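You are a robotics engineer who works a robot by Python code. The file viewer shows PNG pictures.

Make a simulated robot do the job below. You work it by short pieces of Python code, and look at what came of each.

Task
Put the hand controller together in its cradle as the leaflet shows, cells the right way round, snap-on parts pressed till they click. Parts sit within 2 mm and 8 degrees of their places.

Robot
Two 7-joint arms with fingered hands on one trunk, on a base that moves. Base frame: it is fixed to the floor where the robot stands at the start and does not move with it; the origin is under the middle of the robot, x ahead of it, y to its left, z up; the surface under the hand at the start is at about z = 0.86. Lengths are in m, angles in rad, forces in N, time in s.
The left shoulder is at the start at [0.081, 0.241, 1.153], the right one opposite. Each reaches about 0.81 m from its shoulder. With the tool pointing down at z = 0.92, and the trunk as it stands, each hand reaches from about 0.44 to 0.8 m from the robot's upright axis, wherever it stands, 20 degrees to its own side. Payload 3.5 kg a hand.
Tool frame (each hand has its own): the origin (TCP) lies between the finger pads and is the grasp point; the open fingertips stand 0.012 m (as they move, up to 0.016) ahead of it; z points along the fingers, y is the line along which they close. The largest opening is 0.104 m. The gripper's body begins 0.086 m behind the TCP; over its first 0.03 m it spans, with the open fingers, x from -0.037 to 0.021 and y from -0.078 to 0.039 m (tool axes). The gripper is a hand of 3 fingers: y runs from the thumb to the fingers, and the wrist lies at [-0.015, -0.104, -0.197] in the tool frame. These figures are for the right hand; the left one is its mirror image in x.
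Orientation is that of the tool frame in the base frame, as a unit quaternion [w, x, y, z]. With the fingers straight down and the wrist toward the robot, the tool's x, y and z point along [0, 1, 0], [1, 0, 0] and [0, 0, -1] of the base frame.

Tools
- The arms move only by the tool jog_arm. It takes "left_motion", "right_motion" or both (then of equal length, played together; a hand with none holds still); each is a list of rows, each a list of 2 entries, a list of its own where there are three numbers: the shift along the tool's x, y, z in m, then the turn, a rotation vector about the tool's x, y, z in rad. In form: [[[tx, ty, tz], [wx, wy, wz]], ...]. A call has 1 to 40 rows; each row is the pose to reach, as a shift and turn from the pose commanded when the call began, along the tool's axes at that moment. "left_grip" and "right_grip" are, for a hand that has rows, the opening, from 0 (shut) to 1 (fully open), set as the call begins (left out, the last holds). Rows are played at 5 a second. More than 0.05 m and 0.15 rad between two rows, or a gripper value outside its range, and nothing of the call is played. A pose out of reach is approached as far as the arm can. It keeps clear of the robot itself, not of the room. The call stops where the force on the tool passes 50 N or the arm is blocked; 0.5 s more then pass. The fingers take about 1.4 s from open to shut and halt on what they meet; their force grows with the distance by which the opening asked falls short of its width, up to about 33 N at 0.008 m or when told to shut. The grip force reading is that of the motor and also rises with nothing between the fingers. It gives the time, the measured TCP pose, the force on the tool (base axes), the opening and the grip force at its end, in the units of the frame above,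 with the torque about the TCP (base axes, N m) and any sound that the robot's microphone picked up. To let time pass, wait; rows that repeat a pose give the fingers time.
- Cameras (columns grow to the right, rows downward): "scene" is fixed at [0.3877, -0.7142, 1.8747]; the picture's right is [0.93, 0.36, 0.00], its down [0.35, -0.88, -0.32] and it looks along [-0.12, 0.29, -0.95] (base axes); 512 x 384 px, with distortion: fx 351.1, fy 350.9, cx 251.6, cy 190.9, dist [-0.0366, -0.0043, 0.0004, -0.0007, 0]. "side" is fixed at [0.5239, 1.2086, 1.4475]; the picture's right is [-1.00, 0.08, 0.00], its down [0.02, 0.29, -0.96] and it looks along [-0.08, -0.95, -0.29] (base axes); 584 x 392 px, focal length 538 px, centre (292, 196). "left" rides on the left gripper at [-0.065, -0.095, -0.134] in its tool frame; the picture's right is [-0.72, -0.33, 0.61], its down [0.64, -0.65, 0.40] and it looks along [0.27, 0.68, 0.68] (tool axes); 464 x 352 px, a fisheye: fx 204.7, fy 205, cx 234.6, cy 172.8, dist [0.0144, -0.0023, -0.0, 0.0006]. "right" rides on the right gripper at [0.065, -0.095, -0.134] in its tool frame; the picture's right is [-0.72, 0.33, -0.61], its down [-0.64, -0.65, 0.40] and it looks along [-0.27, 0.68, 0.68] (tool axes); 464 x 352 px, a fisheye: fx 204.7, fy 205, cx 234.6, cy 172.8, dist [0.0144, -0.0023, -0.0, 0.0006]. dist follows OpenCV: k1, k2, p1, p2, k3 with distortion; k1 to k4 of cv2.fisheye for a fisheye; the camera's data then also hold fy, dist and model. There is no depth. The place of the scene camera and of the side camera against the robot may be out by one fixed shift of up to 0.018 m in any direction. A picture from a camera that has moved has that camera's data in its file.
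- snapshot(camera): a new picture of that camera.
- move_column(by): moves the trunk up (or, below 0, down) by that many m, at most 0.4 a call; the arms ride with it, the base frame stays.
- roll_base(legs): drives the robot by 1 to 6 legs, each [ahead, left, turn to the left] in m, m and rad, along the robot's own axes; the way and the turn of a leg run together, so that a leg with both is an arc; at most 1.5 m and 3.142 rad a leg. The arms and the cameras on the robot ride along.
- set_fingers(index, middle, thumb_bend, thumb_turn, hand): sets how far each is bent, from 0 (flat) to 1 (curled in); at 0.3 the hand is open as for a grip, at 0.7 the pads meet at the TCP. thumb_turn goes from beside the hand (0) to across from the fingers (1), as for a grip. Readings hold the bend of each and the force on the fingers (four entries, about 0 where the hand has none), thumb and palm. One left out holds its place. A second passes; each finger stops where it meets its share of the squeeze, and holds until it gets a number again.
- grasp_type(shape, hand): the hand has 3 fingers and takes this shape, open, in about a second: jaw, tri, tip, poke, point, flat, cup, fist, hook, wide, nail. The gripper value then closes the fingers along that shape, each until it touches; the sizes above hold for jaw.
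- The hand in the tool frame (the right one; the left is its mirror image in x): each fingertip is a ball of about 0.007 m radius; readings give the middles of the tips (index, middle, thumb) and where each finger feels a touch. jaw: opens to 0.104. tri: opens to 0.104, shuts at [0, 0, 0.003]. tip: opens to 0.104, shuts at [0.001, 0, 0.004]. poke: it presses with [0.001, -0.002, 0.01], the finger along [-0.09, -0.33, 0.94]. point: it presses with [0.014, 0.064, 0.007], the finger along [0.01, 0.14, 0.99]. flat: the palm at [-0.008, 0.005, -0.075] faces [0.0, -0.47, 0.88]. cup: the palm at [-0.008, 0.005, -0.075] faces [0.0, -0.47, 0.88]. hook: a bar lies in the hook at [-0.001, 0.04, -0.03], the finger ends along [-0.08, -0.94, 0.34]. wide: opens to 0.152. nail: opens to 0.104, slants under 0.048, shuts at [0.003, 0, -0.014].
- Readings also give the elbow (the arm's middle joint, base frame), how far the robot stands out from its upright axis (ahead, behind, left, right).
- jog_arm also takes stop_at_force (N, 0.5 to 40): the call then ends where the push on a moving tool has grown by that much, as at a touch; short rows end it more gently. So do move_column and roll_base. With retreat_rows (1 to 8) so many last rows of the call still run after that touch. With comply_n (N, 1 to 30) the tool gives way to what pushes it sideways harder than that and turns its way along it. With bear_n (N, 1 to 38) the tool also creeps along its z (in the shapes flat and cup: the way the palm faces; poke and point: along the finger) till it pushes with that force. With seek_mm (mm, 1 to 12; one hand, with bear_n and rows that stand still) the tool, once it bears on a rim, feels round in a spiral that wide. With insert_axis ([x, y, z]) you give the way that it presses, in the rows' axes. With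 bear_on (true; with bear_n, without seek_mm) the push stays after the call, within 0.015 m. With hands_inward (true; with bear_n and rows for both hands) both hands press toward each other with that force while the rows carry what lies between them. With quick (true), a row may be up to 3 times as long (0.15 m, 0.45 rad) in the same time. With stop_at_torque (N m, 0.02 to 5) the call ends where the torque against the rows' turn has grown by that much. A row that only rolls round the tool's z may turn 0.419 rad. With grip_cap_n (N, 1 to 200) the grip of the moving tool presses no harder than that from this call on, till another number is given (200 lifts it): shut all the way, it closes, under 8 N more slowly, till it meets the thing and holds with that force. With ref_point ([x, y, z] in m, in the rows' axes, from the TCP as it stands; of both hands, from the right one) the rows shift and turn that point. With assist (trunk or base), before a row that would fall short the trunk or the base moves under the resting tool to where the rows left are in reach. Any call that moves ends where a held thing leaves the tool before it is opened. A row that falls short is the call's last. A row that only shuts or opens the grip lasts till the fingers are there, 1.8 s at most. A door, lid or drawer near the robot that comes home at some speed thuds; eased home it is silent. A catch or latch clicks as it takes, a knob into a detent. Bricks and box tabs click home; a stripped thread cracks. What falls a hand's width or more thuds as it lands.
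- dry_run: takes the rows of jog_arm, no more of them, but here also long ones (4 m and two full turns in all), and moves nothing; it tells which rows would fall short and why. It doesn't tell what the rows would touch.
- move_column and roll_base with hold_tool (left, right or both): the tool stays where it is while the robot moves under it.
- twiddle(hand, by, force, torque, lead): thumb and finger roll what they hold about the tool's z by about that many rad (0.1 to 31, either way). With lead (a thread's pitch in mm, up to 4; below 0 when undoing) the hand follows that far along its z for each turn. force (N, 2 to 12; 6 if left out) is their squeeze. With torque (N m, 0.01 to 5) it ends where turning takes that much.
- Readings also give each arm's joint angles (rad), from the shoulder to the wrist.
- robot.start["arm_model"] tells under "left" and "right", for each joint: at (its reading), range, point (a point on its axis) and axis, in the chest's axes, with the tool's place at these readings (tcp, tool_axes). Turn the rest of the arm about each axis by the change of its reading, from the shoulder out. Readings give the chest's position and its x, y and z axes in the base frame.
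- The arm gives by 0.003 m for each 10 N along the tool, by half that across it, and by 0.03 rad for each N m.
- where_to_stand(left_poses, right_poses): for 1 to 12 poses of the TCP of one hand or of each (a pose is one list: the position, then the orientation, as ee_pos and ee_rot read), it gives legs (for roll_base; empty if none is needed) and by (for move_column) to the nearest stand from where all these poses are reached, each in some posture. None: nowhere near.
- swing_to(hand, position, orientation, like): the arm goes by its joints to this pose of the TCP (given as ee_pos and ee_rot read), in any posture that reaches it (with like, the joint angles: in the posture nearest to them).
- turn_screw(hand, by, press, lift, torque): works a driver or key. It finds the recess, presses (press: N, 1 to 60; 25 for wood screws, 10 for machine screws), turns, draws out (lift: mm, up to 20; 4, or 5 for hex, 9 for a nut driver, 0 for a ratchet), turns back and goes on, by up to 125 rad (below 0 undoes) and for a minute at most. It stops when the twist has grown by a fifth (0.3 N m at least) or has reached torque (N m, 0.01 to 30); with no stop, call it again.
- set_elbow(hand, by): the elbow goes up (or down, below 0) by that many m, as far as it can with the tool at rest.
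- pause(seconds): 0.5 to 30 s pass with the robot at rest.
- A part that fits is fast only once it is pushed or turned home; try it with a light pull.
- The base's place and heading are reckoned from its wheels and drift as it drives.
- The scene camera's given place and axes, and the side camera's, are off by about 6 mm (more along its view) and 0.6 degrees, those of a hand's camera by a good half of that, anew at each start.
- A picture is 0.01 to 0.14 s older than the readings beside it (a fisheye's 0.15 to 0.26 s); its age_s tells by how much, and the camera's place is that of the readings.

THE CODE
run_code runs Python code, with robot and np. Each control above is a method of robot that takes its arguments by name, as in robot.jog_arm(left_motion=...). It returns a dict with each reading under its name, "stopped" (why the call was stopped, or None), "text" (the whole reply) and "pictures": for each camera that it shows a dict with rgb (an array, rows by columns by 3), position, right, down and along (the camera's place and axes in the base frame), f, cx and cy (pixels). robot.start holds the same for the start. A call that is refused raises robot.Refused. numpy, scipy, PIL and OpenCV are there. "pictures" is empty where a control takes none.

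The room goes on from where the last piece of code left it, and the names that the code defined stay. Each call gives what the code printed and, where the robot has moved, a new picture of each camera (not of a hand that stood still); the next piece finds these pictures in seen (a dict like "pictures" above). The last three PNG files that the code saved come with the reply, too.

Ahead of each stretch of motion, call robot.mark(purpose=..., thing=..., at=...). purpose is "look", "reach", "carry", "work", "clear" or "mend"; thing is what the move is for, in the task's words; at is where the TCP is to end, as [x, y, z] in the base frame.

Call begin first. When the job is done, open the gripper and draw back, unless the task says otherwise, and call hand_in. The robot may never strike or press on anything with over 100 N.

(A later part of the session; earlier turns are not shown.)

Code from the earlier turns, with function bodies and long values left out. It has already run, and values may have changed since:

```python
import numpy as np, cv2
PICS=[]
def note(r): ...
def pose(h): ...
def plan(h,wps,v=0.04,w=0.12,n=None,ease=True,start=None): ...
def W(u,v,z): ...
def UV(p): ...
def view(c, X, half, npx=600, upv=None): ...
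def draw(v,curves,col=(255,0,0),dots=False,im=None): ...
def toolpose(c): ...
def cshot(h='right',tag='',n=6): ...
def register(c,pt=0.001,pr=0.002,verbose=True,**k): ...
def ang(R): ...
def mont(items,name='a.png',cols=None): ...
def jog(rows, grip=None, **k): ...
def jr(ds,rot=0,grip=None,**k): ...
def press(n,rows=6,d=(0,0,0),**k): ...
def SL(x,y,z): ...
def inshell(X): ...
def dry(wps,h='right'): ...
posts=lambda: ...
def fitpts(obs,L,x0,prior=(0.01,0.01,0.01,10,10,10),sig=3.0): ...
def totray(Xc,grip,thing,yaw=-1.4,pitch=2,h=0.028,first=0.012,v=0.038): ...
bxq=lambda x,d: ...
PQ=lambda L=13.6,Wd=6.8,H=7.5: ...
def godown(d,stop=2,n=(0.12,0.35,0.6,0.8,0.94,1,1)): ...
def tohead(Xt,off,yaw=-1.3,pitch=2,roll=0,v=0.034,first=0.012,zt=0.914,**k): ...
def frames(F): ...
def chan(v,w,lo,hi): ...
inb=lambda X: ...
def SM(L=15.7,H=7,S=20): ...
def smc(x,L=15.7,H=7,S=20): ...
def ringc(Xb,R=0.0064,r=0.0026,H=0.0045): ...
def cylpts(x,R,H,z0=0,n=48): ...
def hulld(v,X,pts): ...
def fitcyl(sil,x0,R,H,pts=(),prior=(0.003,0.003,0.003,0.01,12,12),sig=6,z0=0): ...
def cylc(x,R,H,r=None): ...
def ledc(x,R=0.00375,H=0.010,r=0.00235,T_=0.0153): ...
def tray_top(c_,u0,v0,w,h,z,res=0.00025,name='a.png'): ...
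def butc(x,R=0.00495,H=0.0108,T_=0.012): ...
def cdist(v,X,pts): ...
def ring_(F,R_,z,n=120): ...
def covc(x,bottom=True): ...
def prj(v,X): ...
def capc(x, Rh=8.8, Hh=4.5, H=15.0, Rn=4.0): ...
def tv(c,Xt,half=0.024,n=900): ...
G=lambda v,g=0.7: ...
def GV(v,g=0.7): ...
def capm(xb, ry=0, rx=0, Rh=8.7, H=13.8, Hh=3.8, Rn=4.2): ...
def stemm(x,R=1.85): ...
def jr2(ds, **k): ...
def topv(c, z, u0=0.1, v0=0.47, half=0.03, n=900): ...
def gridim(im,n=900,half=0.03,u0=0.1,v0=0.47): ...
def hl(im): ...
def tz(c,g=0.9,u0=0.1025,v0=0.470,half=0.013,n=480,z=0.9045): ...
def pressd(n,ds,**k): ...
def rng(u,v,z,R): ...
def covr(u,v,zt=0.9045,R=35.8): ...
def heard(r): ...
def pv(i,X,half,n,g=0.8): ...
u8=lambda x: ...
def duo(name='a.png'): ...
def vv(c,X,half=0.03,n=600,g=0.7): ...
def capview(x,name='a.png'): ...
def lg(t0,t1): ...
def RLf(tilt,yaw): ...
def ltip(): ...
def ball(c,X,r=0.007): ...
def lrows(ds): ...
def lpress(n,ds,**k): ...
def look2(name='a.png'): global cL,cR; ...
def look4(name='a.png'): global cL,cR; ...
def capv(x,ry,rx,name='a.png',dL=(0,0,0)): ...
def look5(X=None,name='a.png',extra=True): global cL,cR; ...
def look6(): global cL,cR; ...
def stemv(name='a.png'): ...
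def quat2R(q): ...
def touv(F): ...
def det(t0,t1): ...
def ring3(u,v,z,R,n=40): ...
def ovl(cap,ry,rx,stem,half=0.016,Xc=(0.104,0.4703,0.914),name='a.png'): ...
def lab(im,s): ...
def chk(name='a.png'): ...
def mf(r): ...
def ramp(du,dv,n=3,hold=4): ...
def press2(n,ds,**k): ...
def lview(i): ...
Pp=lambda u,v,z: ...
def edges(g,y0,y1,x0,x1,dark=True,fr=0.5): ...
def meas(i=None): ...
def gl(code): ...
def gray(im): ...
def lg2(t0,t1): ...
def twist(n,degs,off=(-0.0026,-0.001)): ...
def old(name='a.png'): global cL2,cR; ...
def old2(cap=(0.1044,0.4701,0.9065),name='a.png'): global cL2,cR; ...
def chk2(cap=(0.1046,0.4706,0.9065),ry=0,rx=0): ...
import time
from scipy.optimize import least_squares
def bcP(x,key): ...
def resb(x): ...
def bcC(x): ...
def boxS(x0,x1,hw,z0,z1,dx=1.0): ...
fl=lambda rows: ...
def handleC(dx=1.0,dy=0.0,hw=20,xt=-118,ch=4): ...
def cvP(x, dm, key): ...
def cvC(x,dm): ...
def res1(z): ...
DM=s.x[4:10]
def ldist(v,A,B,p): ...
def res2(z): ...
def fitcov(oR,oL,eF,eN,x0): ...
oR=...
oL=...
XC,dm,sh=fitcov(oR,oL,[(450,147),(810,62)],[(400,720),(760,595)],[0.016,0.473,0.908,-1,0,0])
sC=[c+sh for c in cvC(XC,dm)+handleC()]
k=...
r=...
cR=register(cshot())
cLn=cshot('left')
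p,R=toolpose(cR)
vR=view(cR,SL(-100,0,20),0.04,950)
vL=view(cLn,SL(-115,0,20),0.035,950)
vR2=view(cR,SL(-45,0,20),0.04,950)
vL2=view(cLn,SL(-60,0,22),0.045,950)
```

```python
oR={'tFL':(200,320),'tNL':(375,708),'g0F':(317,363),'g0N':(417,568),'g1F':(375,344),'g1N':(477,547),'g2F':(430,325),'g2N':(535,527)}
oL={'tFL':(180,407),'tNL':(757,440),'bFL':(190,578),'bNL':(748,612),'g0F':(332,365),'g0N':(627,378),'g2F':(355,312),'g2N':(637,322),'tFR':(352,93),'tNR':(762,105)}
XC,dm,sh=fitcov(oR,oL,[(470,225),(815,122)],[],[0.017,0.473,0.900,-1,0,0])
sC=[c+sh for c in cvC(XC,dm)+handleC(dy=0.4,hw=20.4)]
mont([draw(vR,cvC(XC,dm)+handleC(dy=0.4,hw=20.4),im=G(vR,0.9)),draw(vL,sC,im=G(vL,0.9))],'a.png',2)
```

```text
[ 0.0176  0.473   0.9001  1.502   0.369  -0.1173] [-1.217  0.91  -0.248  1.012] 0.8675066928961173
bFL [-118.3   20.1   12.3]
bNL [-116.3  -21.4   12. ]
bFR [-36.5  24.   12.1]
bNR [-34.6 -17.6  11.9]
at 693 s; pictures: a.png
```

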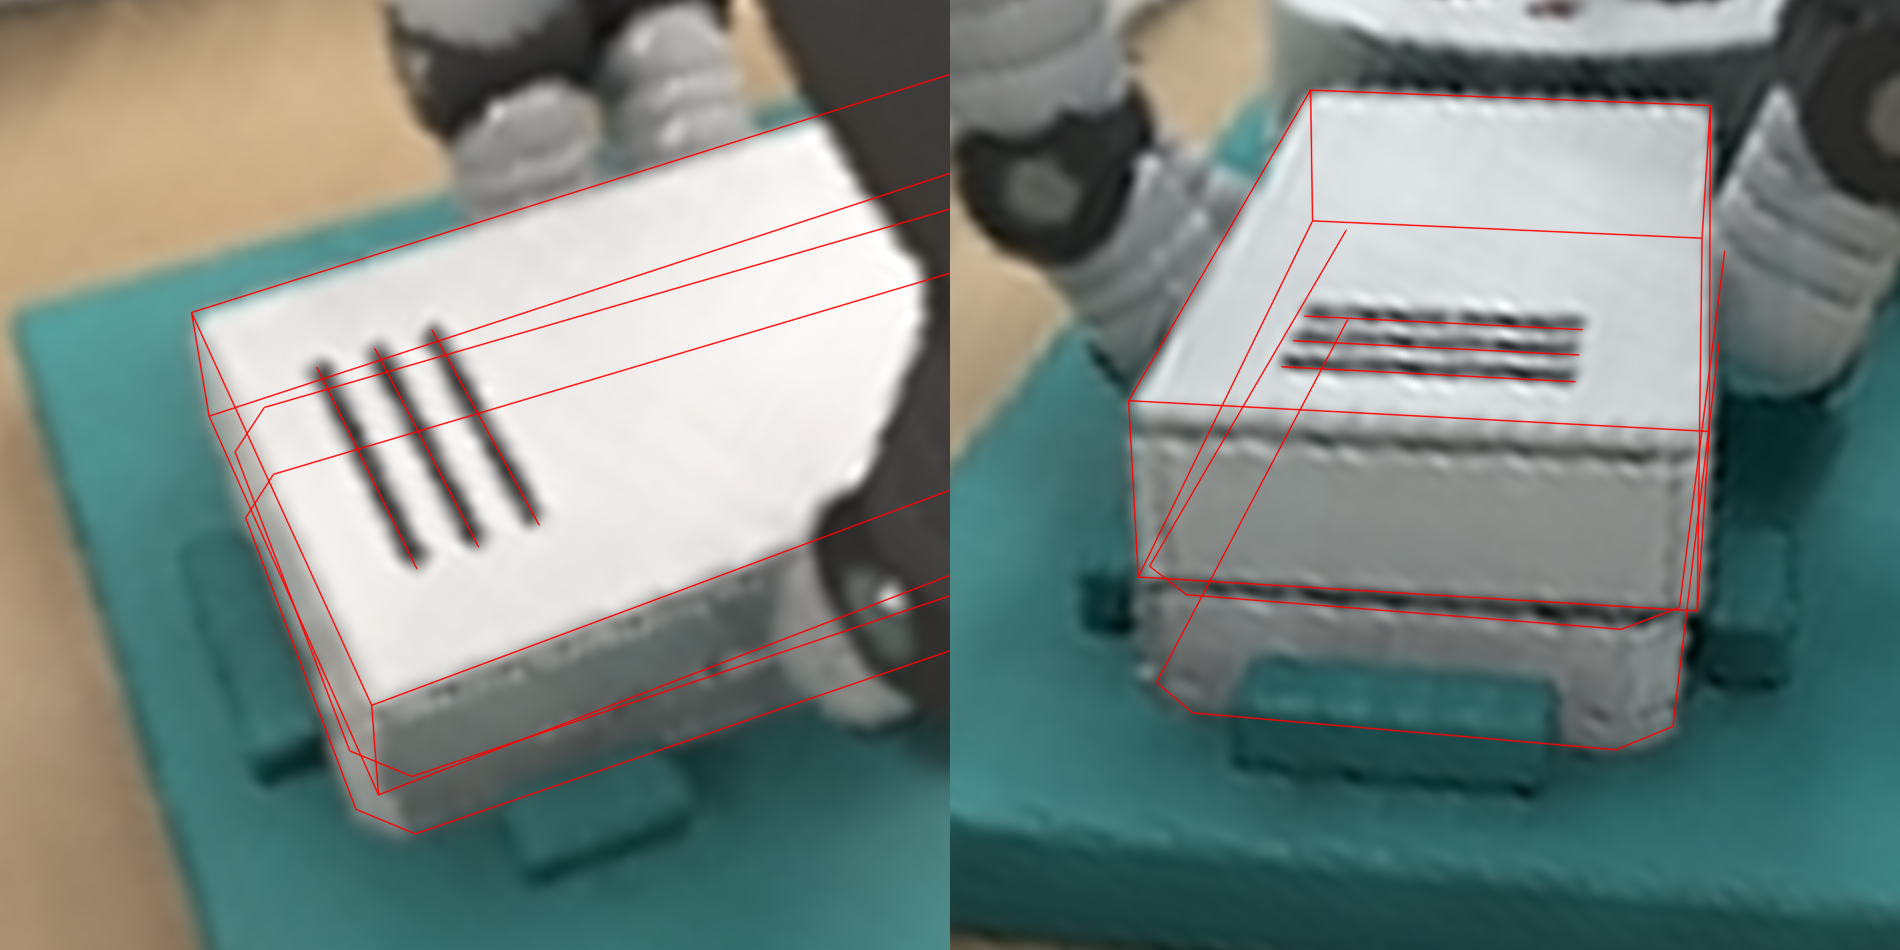

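```python
r=jr([(-0.0001,-0.0005,0,-1.3),(-0.0002,-0.0008,-0.0002,-2.3),(-0.0002,-0.0008,-0.0008,-2.3),(-0.0002,-0.0008,-0.0012,-2.3),(-0.0002,-0.0008,-0.0012,-2.3)],stop_at_force=3); print(heard(r), r['stopped'], mf(r))
time.sleep(0.4)
cR=register(cshot()); cLn=cshot('left')
p,R=toolpose(cR); print(UV(p),ang(R))
vR=view(cR,SL(-100,0,20),0.04,950); vL=view(cLn,SL(-115,0,20),0.035,950)
XT=np.r_[UV(SL(-76.3,0.4,25.8)),-1.2,0,0]
mont([G(vR,0.9),G(vL,0.9),draw(vR,cvC(XT,dm),im=G(vR,0.9)),draw(vL,[c+sh for c in cvC(XT,dm)],im=G(vL,0.9))],'a.png',2)
```

```text
t 694.4 uvz [0.0164 0.4732 0.8965] ang [-0.5 -0.  -0.3] F [0.4 0.4 2.4] open 0.0361 ff 6.1 3.7 9.9 
[] None None
reg n 53 rms px 0.08 d [-0.6 -0.3  1.1 -0.8 -0.8  0.3] tcp [0.0164 0.4738 0.8952]
[0.0164 0.4738 0.8952] [-0.5101 -0.0692 -0.2076]
at 694 s; pictures: scene, side, a.png
```

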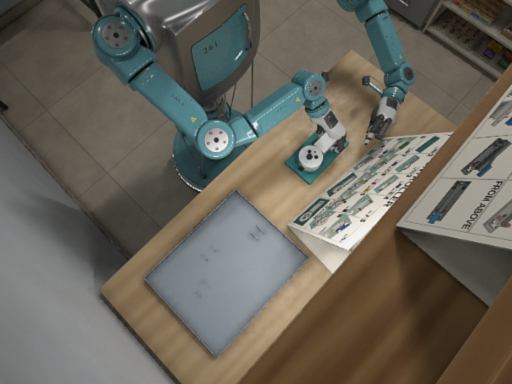

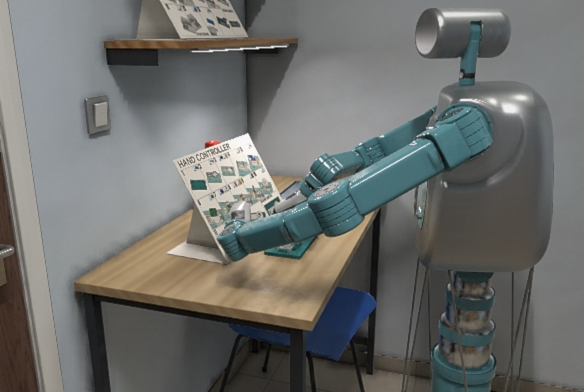

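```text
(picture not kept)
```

```python
robot.mark(purpose="work", thing="battery cover", at=[float(x) for x in W(0.0164,0.4735,0.8935)])
r=press(10,rows=7,d=(0.0001,-0.0003,0)); print(heard(r), r['stopped'], mf(r))
time.sleep(0.3)
cR=register(cshot()); cLn=cshot('left')
p,R=toolpose(cR); print(UV(p),ang(R))
vR=view(cR,SL(-100,0,20),0.04,950); vL=view(cLn,SL(-115,0,20),0.035,950)
XT=np.r_[UV(SL(-76.3,0.4,24.6)),-1.2,0,0]
mont([G(vR,0.9),G(vL,0.9),draw(vR,cvC(XT,dm),im=G(vR,0.9)),draw(vL,[c+sh for c in cvC(XT,dm)],im=G(vL,0.9))],'a.png',2)
lg(693,800)
```

```text
t 696.0 uvz [0.0177 0.474  0.8941] ang [-0.6  0.1 -0.1] F [2.5 0.3 9. ] open 0.0366 ff 6.6 4.4 10.4 
   | heard: snap
['heard: snap'] None [2.74 0.19 8.6 ]
reg n 52 rms px 0.06 d [-1.  -0.7  1.  -0.7 -0.3  0.2] tcp [0.0167 0.4739 0.8933]
[0.0167 0.4739 0.8933] [-0.5339 -0.136  -0.087 ]
693.2 [0.0171 0.4732 0.8966] [ 0.   0.5 -0.3] jaw 0.0373 [5.9, 4.2, 0.0, 0.0, 10.2] 
694.4 [0.0164 0.4732 0.8965] [ 0.2 -0.5  2.4] jaw 0.0361 [6.1, 3.7, 0.1, 0.1, 9.9] 
696.0 [0.0177 0.474  0.8941] [-0.7 -2.4  9. ] jaw 0.0366 [6.6, 4.4, 0.1, 0.1, 10.4] heard: snap
at 696 s; pictures: scene, side, a.png
```

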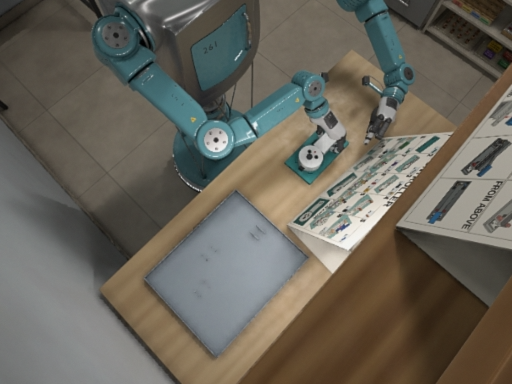

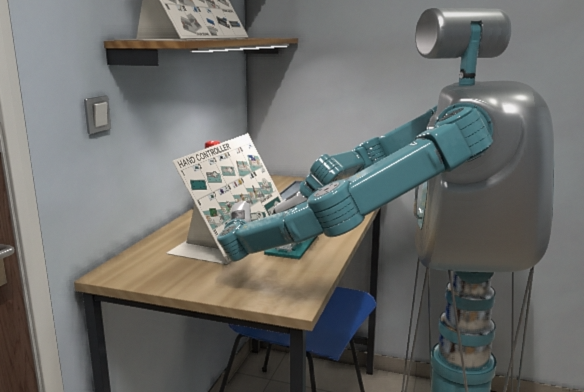

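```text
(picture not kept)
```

```python
robot.mark(purpose="clear", thing="battery cover", at=[float(x) for x in W(0.03,0.44,0.99)])
r=pressd(2.0,ramp(0.0007,0,2,2)); print(heard(r), mf(r))
r=jr([(0,0,0),(0,0,0.0003),(0,0,0.001),(0,0,0.005),(0,0,0.014),(0,0,0.028)],grip=0.56); print(heard(r), r['stopped'])
time.sleep(0.3)
cR=register(cshot()); cLn=cshot('left')
vR=view(cR,SL(-60,0,20),0.08,950); vL=view(cLn,SL(-100,0,22),0.045,950)
mont([G(vR,1.0),G(vL,1.0)],'a.png',2)
lg(695,800)
```

```text
t 697.1 uvz [0.018  0.4735 0.895 ] ang [-0.5  0.  -0.2] F [1.  0.4 0.6] open 0.0366 ff 6.4 3.9 9.7 
[] [0.63 0.62 2.6 ]
t 699.7 uvz [0.0169 0.4727 0.9237] ang [-0.5  0.  -0.2] F [-0.2 -0.1  0.9] open 0.0561 ff 0.0 0.1 0.0 
[] None
reg n 47 rms px 0.10 d [-2.1  0.3  2.9 -1.3 -2.5 -0.2] tcp [0.0166 0.4734 0.9194]
696.0 [0.0177 0.474  0.8941] [-0.7 -2.4  9. ] jaw 0.0366 [6.6, 4.4, 0.1, 0.1, 10.4] heard: snap
697.1 [0.018  0.4735 0.895 ] [ 0.  -1.1  0.6] jaw 0.0366 [6.4, 3.9, 0.1, 0.0, 9.7] 
699.7 [0.0169 0.4727 0.9237] [0.  0.2 0.9] jaw 0.0561 [0.0, 0.1, 0.0, 0.1, 0.0]
at 700 s; pictures: scene, right, side, a.png
```

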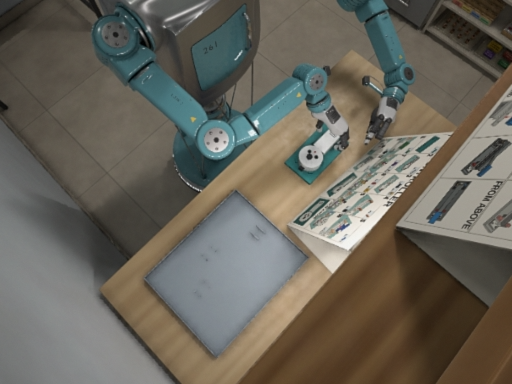

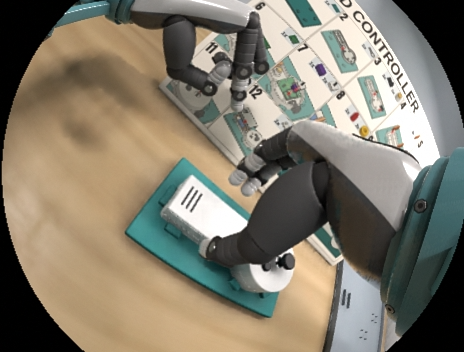

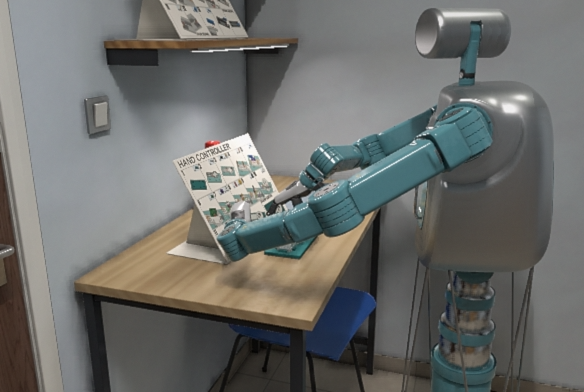

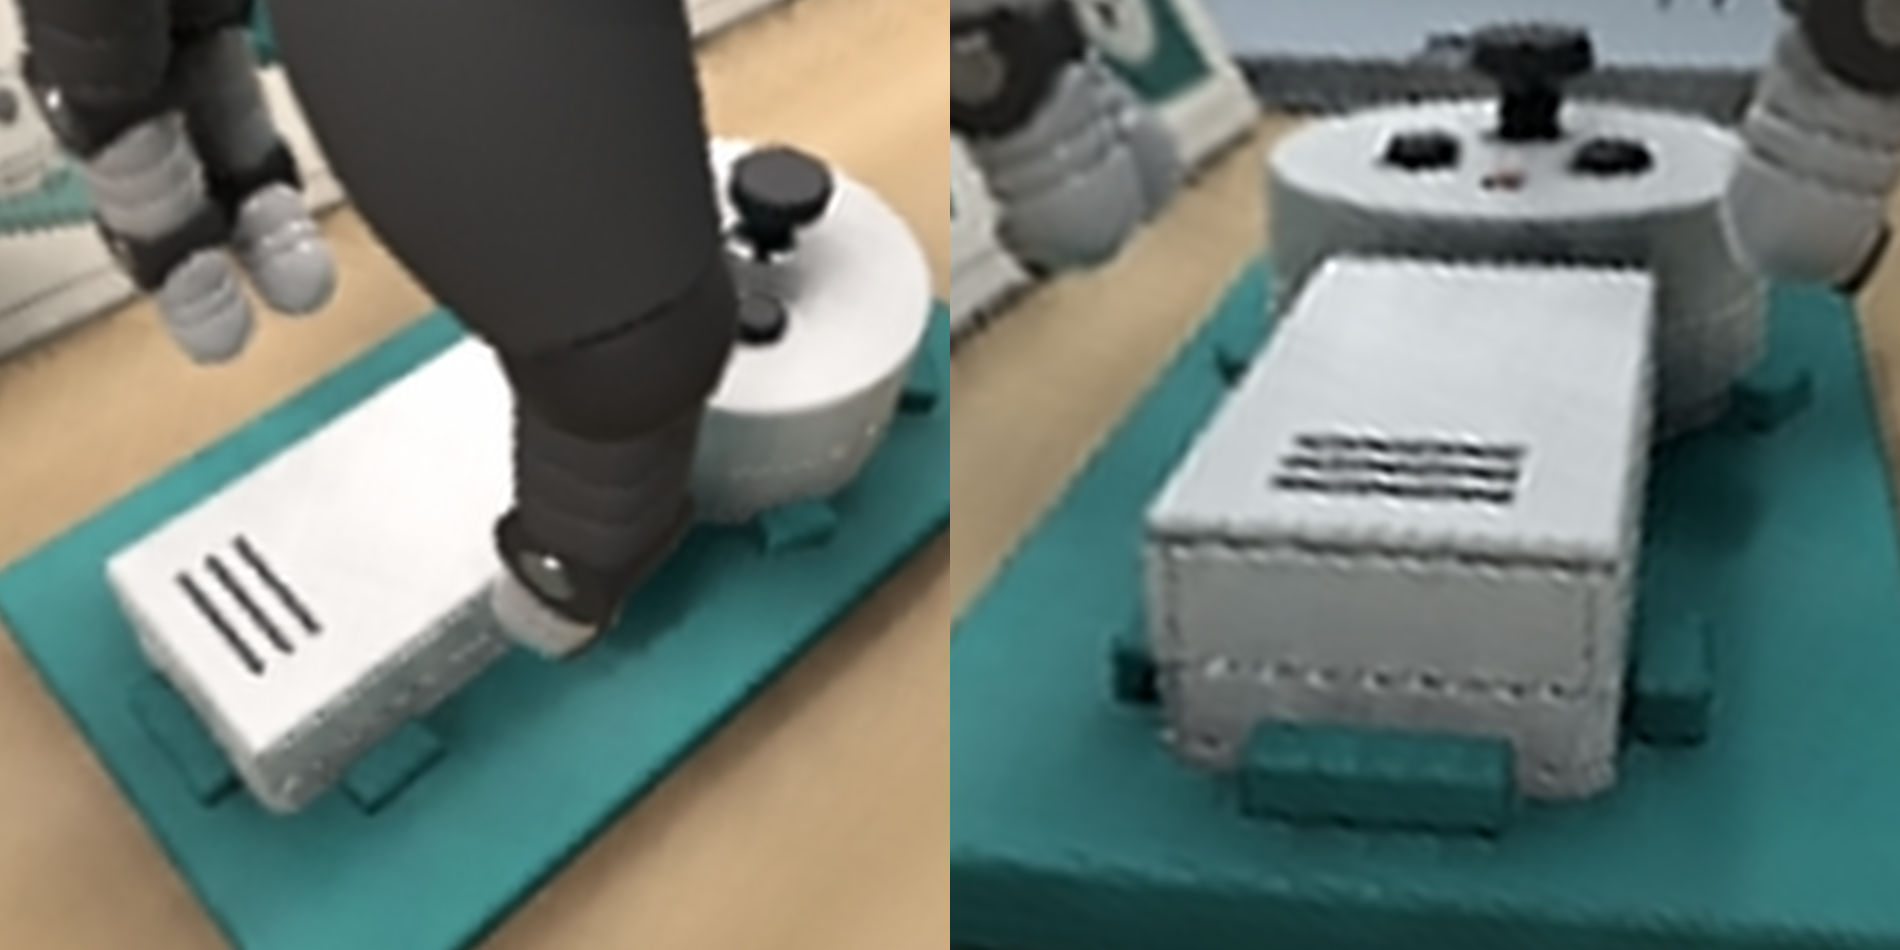

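```python
pr_,Rr=pose('right'); pl,Rl=pose('left')
wR=[(W(0.02,0.462,0.97),Rr),(W(0.09,0.42,1.015),Rr),(W(0.17,0.39,1.035),Rr)]
wL=[(W(-0.06,0.535,0.975),Rl),(W(-0.11,0.48,1.03),Rl)]
print(dry(wR,'right')); print(dry(wL,'left'))
rowsR=plan('right',wR,0.035,0.13,None,True); n=len(rowsR)
rowsL=plan('left',wL,0.035,0.12,n,True); print(n,len(rowsL))
```

```text
(3, 'every row is in reach')
(2, 'every row is in reach')
9 9
at 700 s; pictures: scene, side
```

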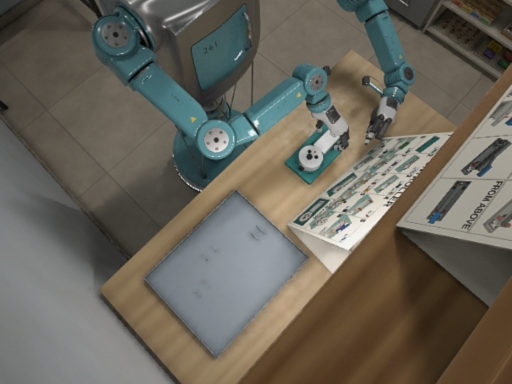

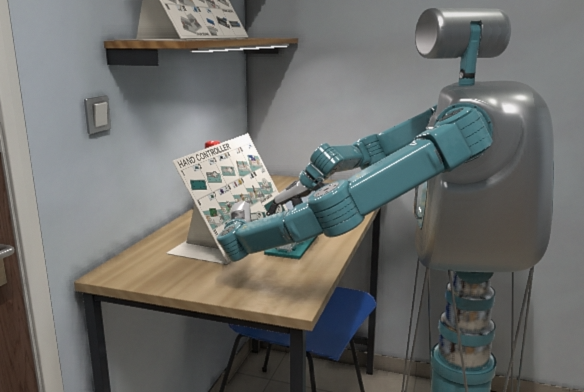

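```python
robot.mark(purpose="clear", thing="hand controller", at=[float(x) for x in W(0.17,0.39,1.035)])
r=jog(rowsR+[rowsR[-1]],1.0,left_motion=fl(rowsL+[rowsL[-1]])); print(heard(r), r['stopped'])
r=note(robot.grasp_type(shape='jaw',hand='left')); print(heard(r))
time.sleep(0.5)
cR=cshot(); cLn=cshot('left')
vR=view(cR,SL(-40,0,20),0.10,950); vL=view(cLn,SL(-40,0,22),0.08,950)
mont([G(vR,1.1),G(vL,1.1)],'a.png',2)
lg(670,800)
```

```text
t 702.0 uvz [0.1696 0.3903 1.034 ] ang [-0.5  0.  -0.2] F [ 0.3 -0.5  0.2] open 0.0984 ff 0.0 0.1 0.0 
[] None
[]
670.6 [0.11   0.4577 0.9123] [0.2 0.1 6.8] nail 0.0061 [6.2, 0.0, 0.0, 0.0, 0.0] 
671.8 [0.1097 0.4576 0.9124] [-1.6  0.4  8.5] nail 0.0062 [8.6, 0.1, 0.0, 0.0, 0.1] heard: snap
672.8 [0.1096 0.4575 0.9131] [-0.6 -0.2  6.5] nail 0.0058 [6.4, 0.0, 0.0, 0.0, 0.0] 
674.2 [0.1098 0.4566 0.9137] [-1.6 -0.3  2.9] nail 0.0061 [3.0, 0.0, 0.0, 0.1, 0.0] 
675.6 [0.1114 0.4563 0.9137] [ 0.6 -1.   2. ] nail 0.007 [1.8, 0.0, 0.0, 0.1, 0.0] 
677.2 [0.1102 0.454  0.9302] [1.4 0.2 0.5] nail 0.0071 [0.0, 0.1, 0.0, 0.1, 0.2] 
680.7 [0.4497 0.503  0.9119] [ 0.2 -0.6  0. ] nail 0.0623 [0.1, 0.0, 0.0, 0.1, 0.0] 
681.6 [0.4499 0.5032 0.9121] [0.  0.1 0.6] jaw 0.0928 [0.0, 0.0, 0.1, 0.1, 0.1] 
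684.1 [0.4517 0.5018 0.8791] [ 0.5 -0.4  0.6] jaw 0.0561 [0.0, 0.0, 0.0, 0.0, 0.0] 
685.6 [0.4511 0.5023 0.8767] [ 0.7 -0.4  2.8] jaw 0.0366 [7.0, 4.3, 0.1, 0.0, 8.6] 
690.2 [0.0123 0.4707 0.9152] [-0.4  0.5 -0.4] jaw 0.0352 [5.9, 3.6, 0.0, 0.0, 9.7] 
691.6 [0.0156 0.474  0.905 ] [-1.2  0.1 -1.1] jaw 0.0369 [5.9, 4.2, 0.1, 0.0, 10.1] 
693.2 [0.0171 0.4732 0.8966] [ 0.   0.5 -0.3] jaw 0.0373 [5.9, 4.2, 0.0, 0.0, 10.2] 
694.4 [0.0164 0.4732 0.8965] [ 0.2 -0.5  2.4] jaw 0.0361 [6.1, 3.7, 0.1, 0.1, 9.9] 
696.0 [0.0177 0.474  0.8941] [-0.7 -2.4  9. ] jaw 0.0366 [6.6, 4.4, 0.1, 0.1, 10.4] heard: snap
697.1 [0.018  0.4735 0.895 ] [ 0.  -1.1  0.6] jaw 0.0366 [6.4, 3.9, 0.1, 0.0, 9.7] 
699.7 [0.0169 0.4727 0.9237] [0.  0.2 0.9] jaw 0.0561 [0.0, 0.1, 0.0, 0.1, 0.0] 
702.0 [0.1696 0.3903 1.034 ] [-0.6 -0.1  0.2] jaw 0.0984 [0.0, 0.1, 0.1, 0.0, 0.0] 
702.9 [0.1695 0.3906 1.0342] [-0.1  0.2 -0.7] jaw 0.0984 [0.1, 0.0, 0.1, 0.0, 0.0]
at 703 s; pictures: scene, right, left, side, a.png
```

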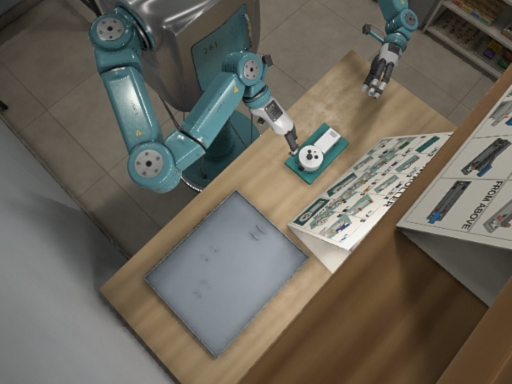

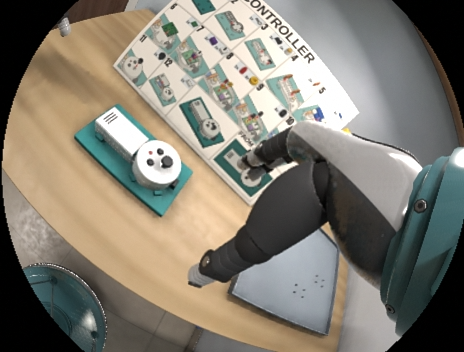

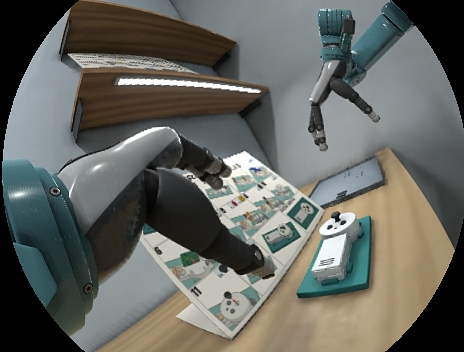

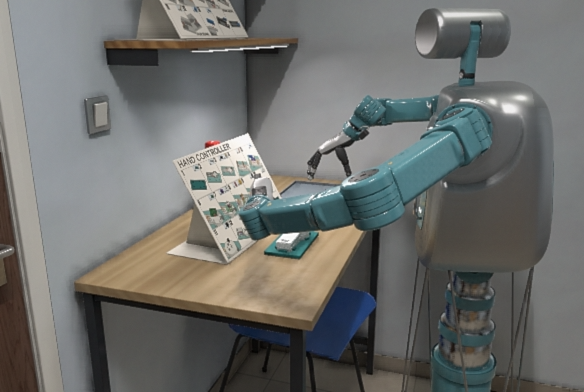

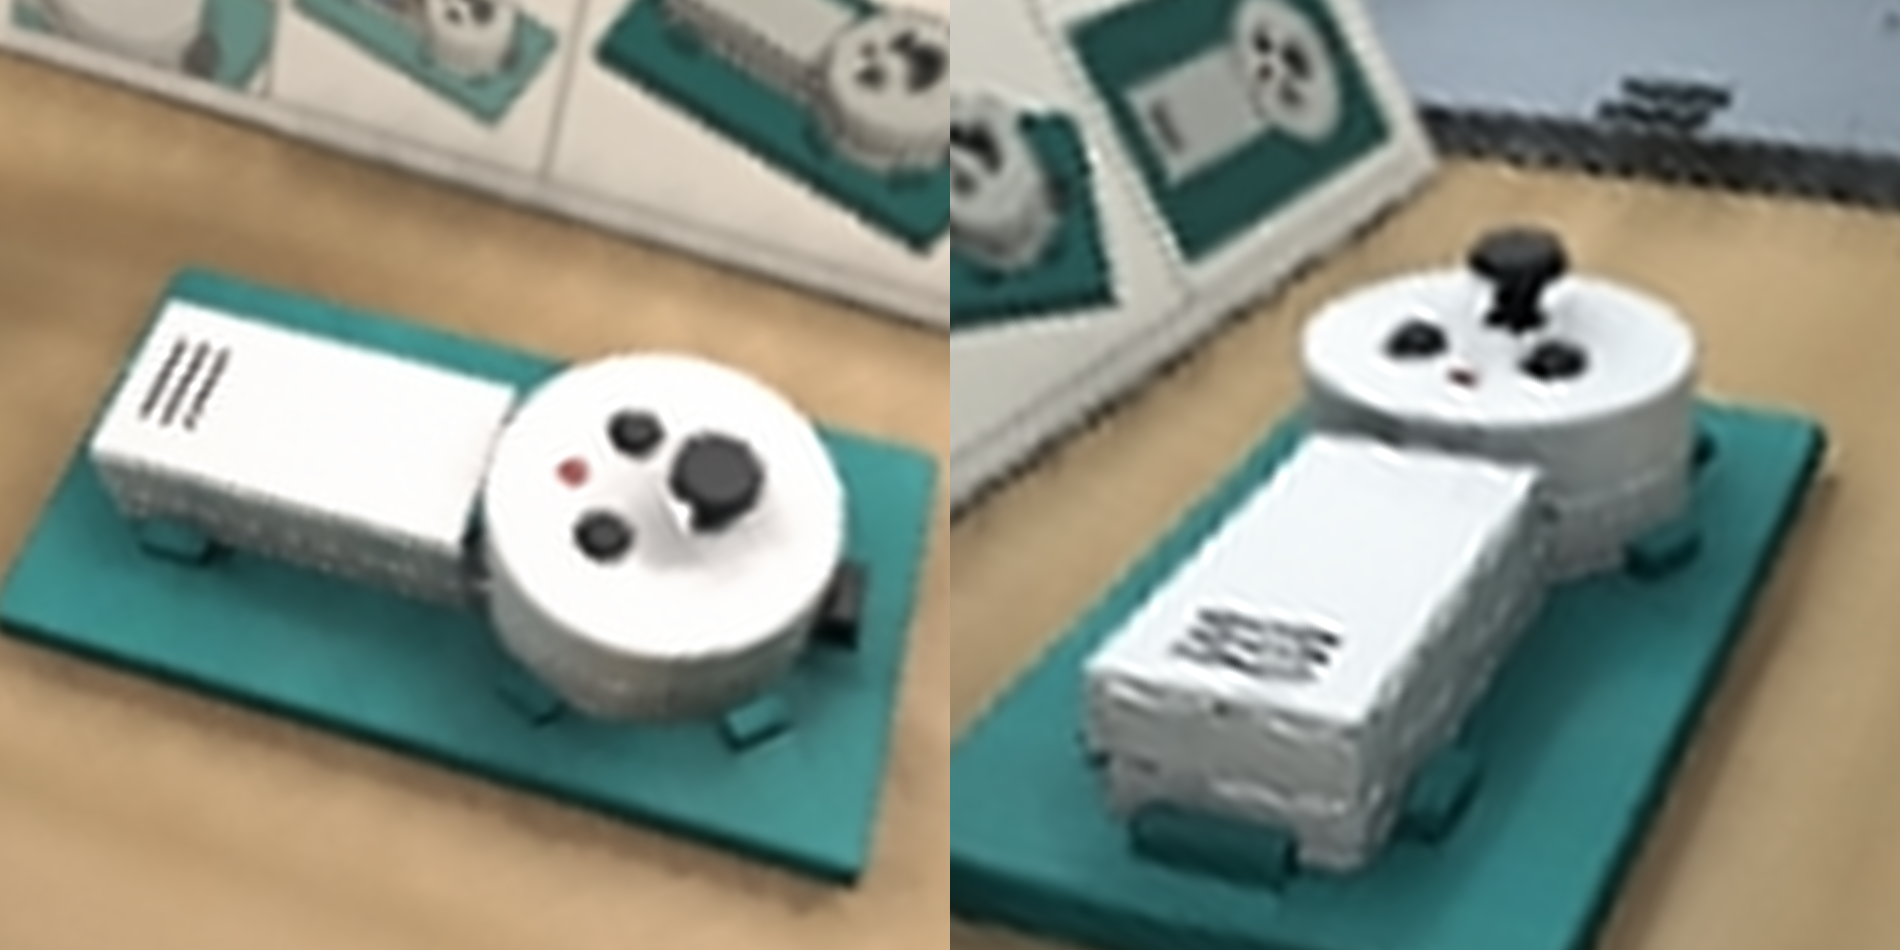

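```python
import io, contextlib
b=io.StringIO()
with contextlib.redirect_stdout(b): lg(0,800)
for l in b.getvalue().split('\n'):
    if 'heard' in l: print(l.split(' [')[0], l.split('[')[1].split(']')[0], l[l.index('heard'):])
from PIL import Image
a=robot.start['pictures']['scene']['rgb']; c=robot.snapshot(camera='scene')['pictures']['scene']['rgb']
cr=lambda im: Image.fromarray(np.uint8(im[90:370,130:470])).resize((952,784),Image.LANCZOS)
o=Image.new('RGB',(1904,784)); o.paste(cr(a),(0,0)); o.paste(cr(c),(952,0)); o.save('a.png')
```

```text
45.0 0.0499 0.4702 0.8912 heard: snap
189.7 -0.0185  0.4737  0.8849 heard: snap
191.6 0.006  0.4735 0.8931 heard: pop
206.4 -0.0163  0.4731  0.8843 heard: snap
219.8 0.0427 0.4725 0.8854 heard: snap
276.3 0.1075 0.471  0.8932 heard: snap
300.9 0.1067 0.4738 0.8915 heard: snap
415.9 0.0921 0.4695 0.9    heard: snap
442.6 0.1042 0.4716 0.9066 heard: snap, pop
516.8 0.0991 0.4726 0.9249 heard: pop
534.0 0.1072 0.4701 0.9079 heard: snap
548.6 0.1098 0.4572 0.9122 heard: snap
550.2 0.1096 0.4566 0.9262 heard: pop
566.2 0.1069 0.4744 0.9143 heard: pop
579.8 0.108  0.4713 0.9104 heard: snap
594.5 0.1084 0.4569 0.9138 heard: snap, pop
651.9 0.1076 0.4753 0.909  heard: pop
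658.1 0.1074 0.4706 0.9018 heard: snap
671.8 0.1097 0.4576 0.9124 heard: snap
696.0 0.0177 0.474  0.8941 heard: snap
at 703 s; pictures: a.png
```

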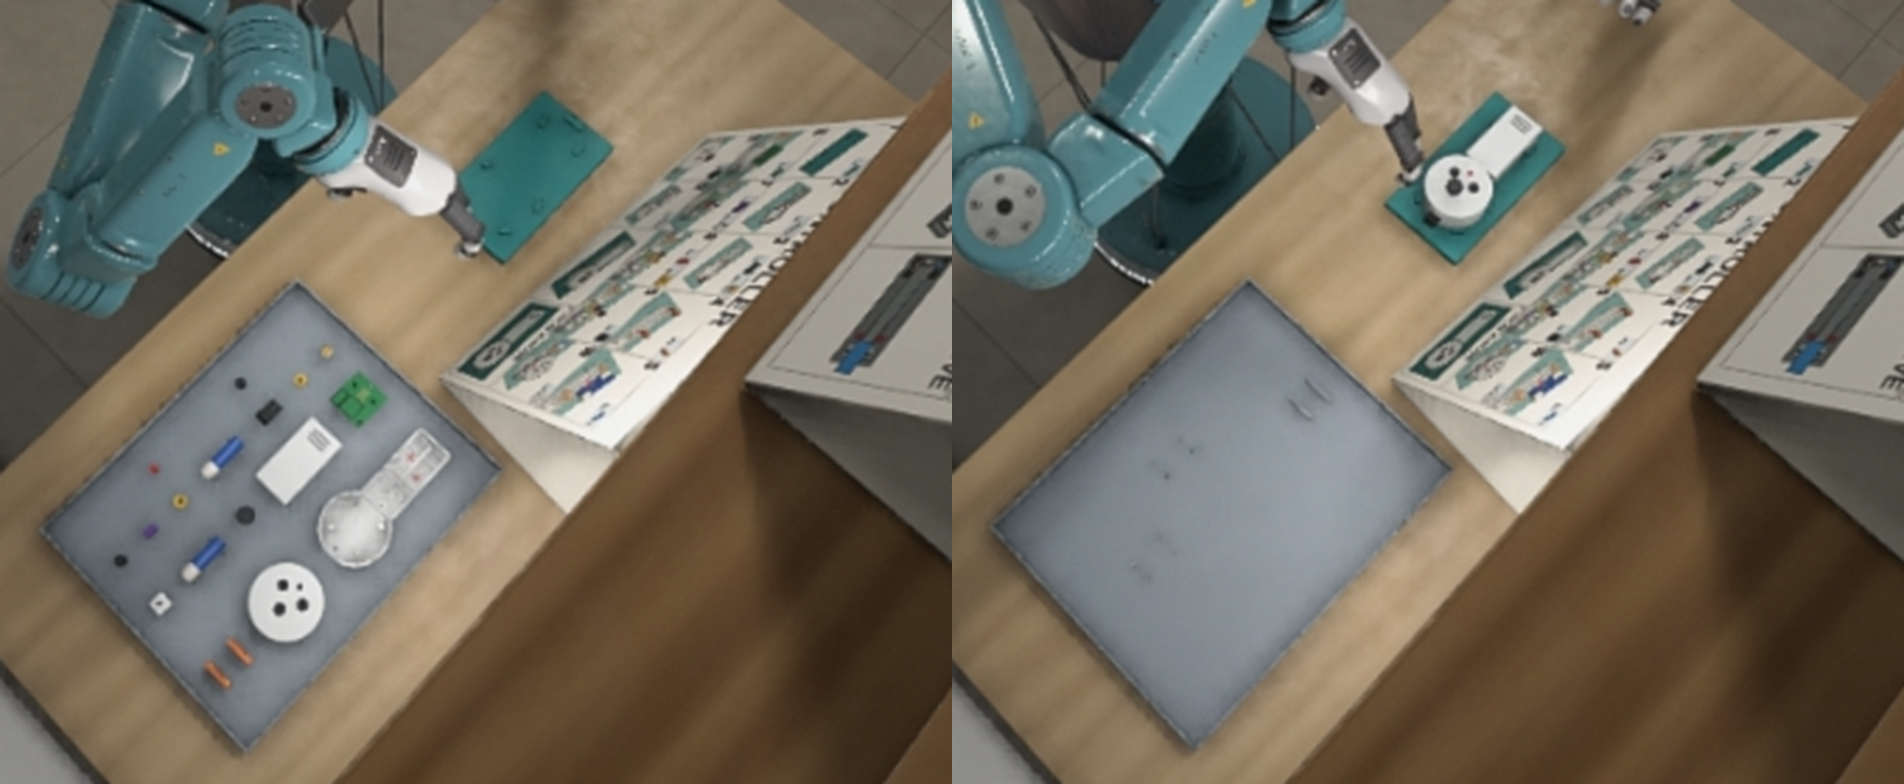

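Request:
hand_in()

```text
Handed in.
```

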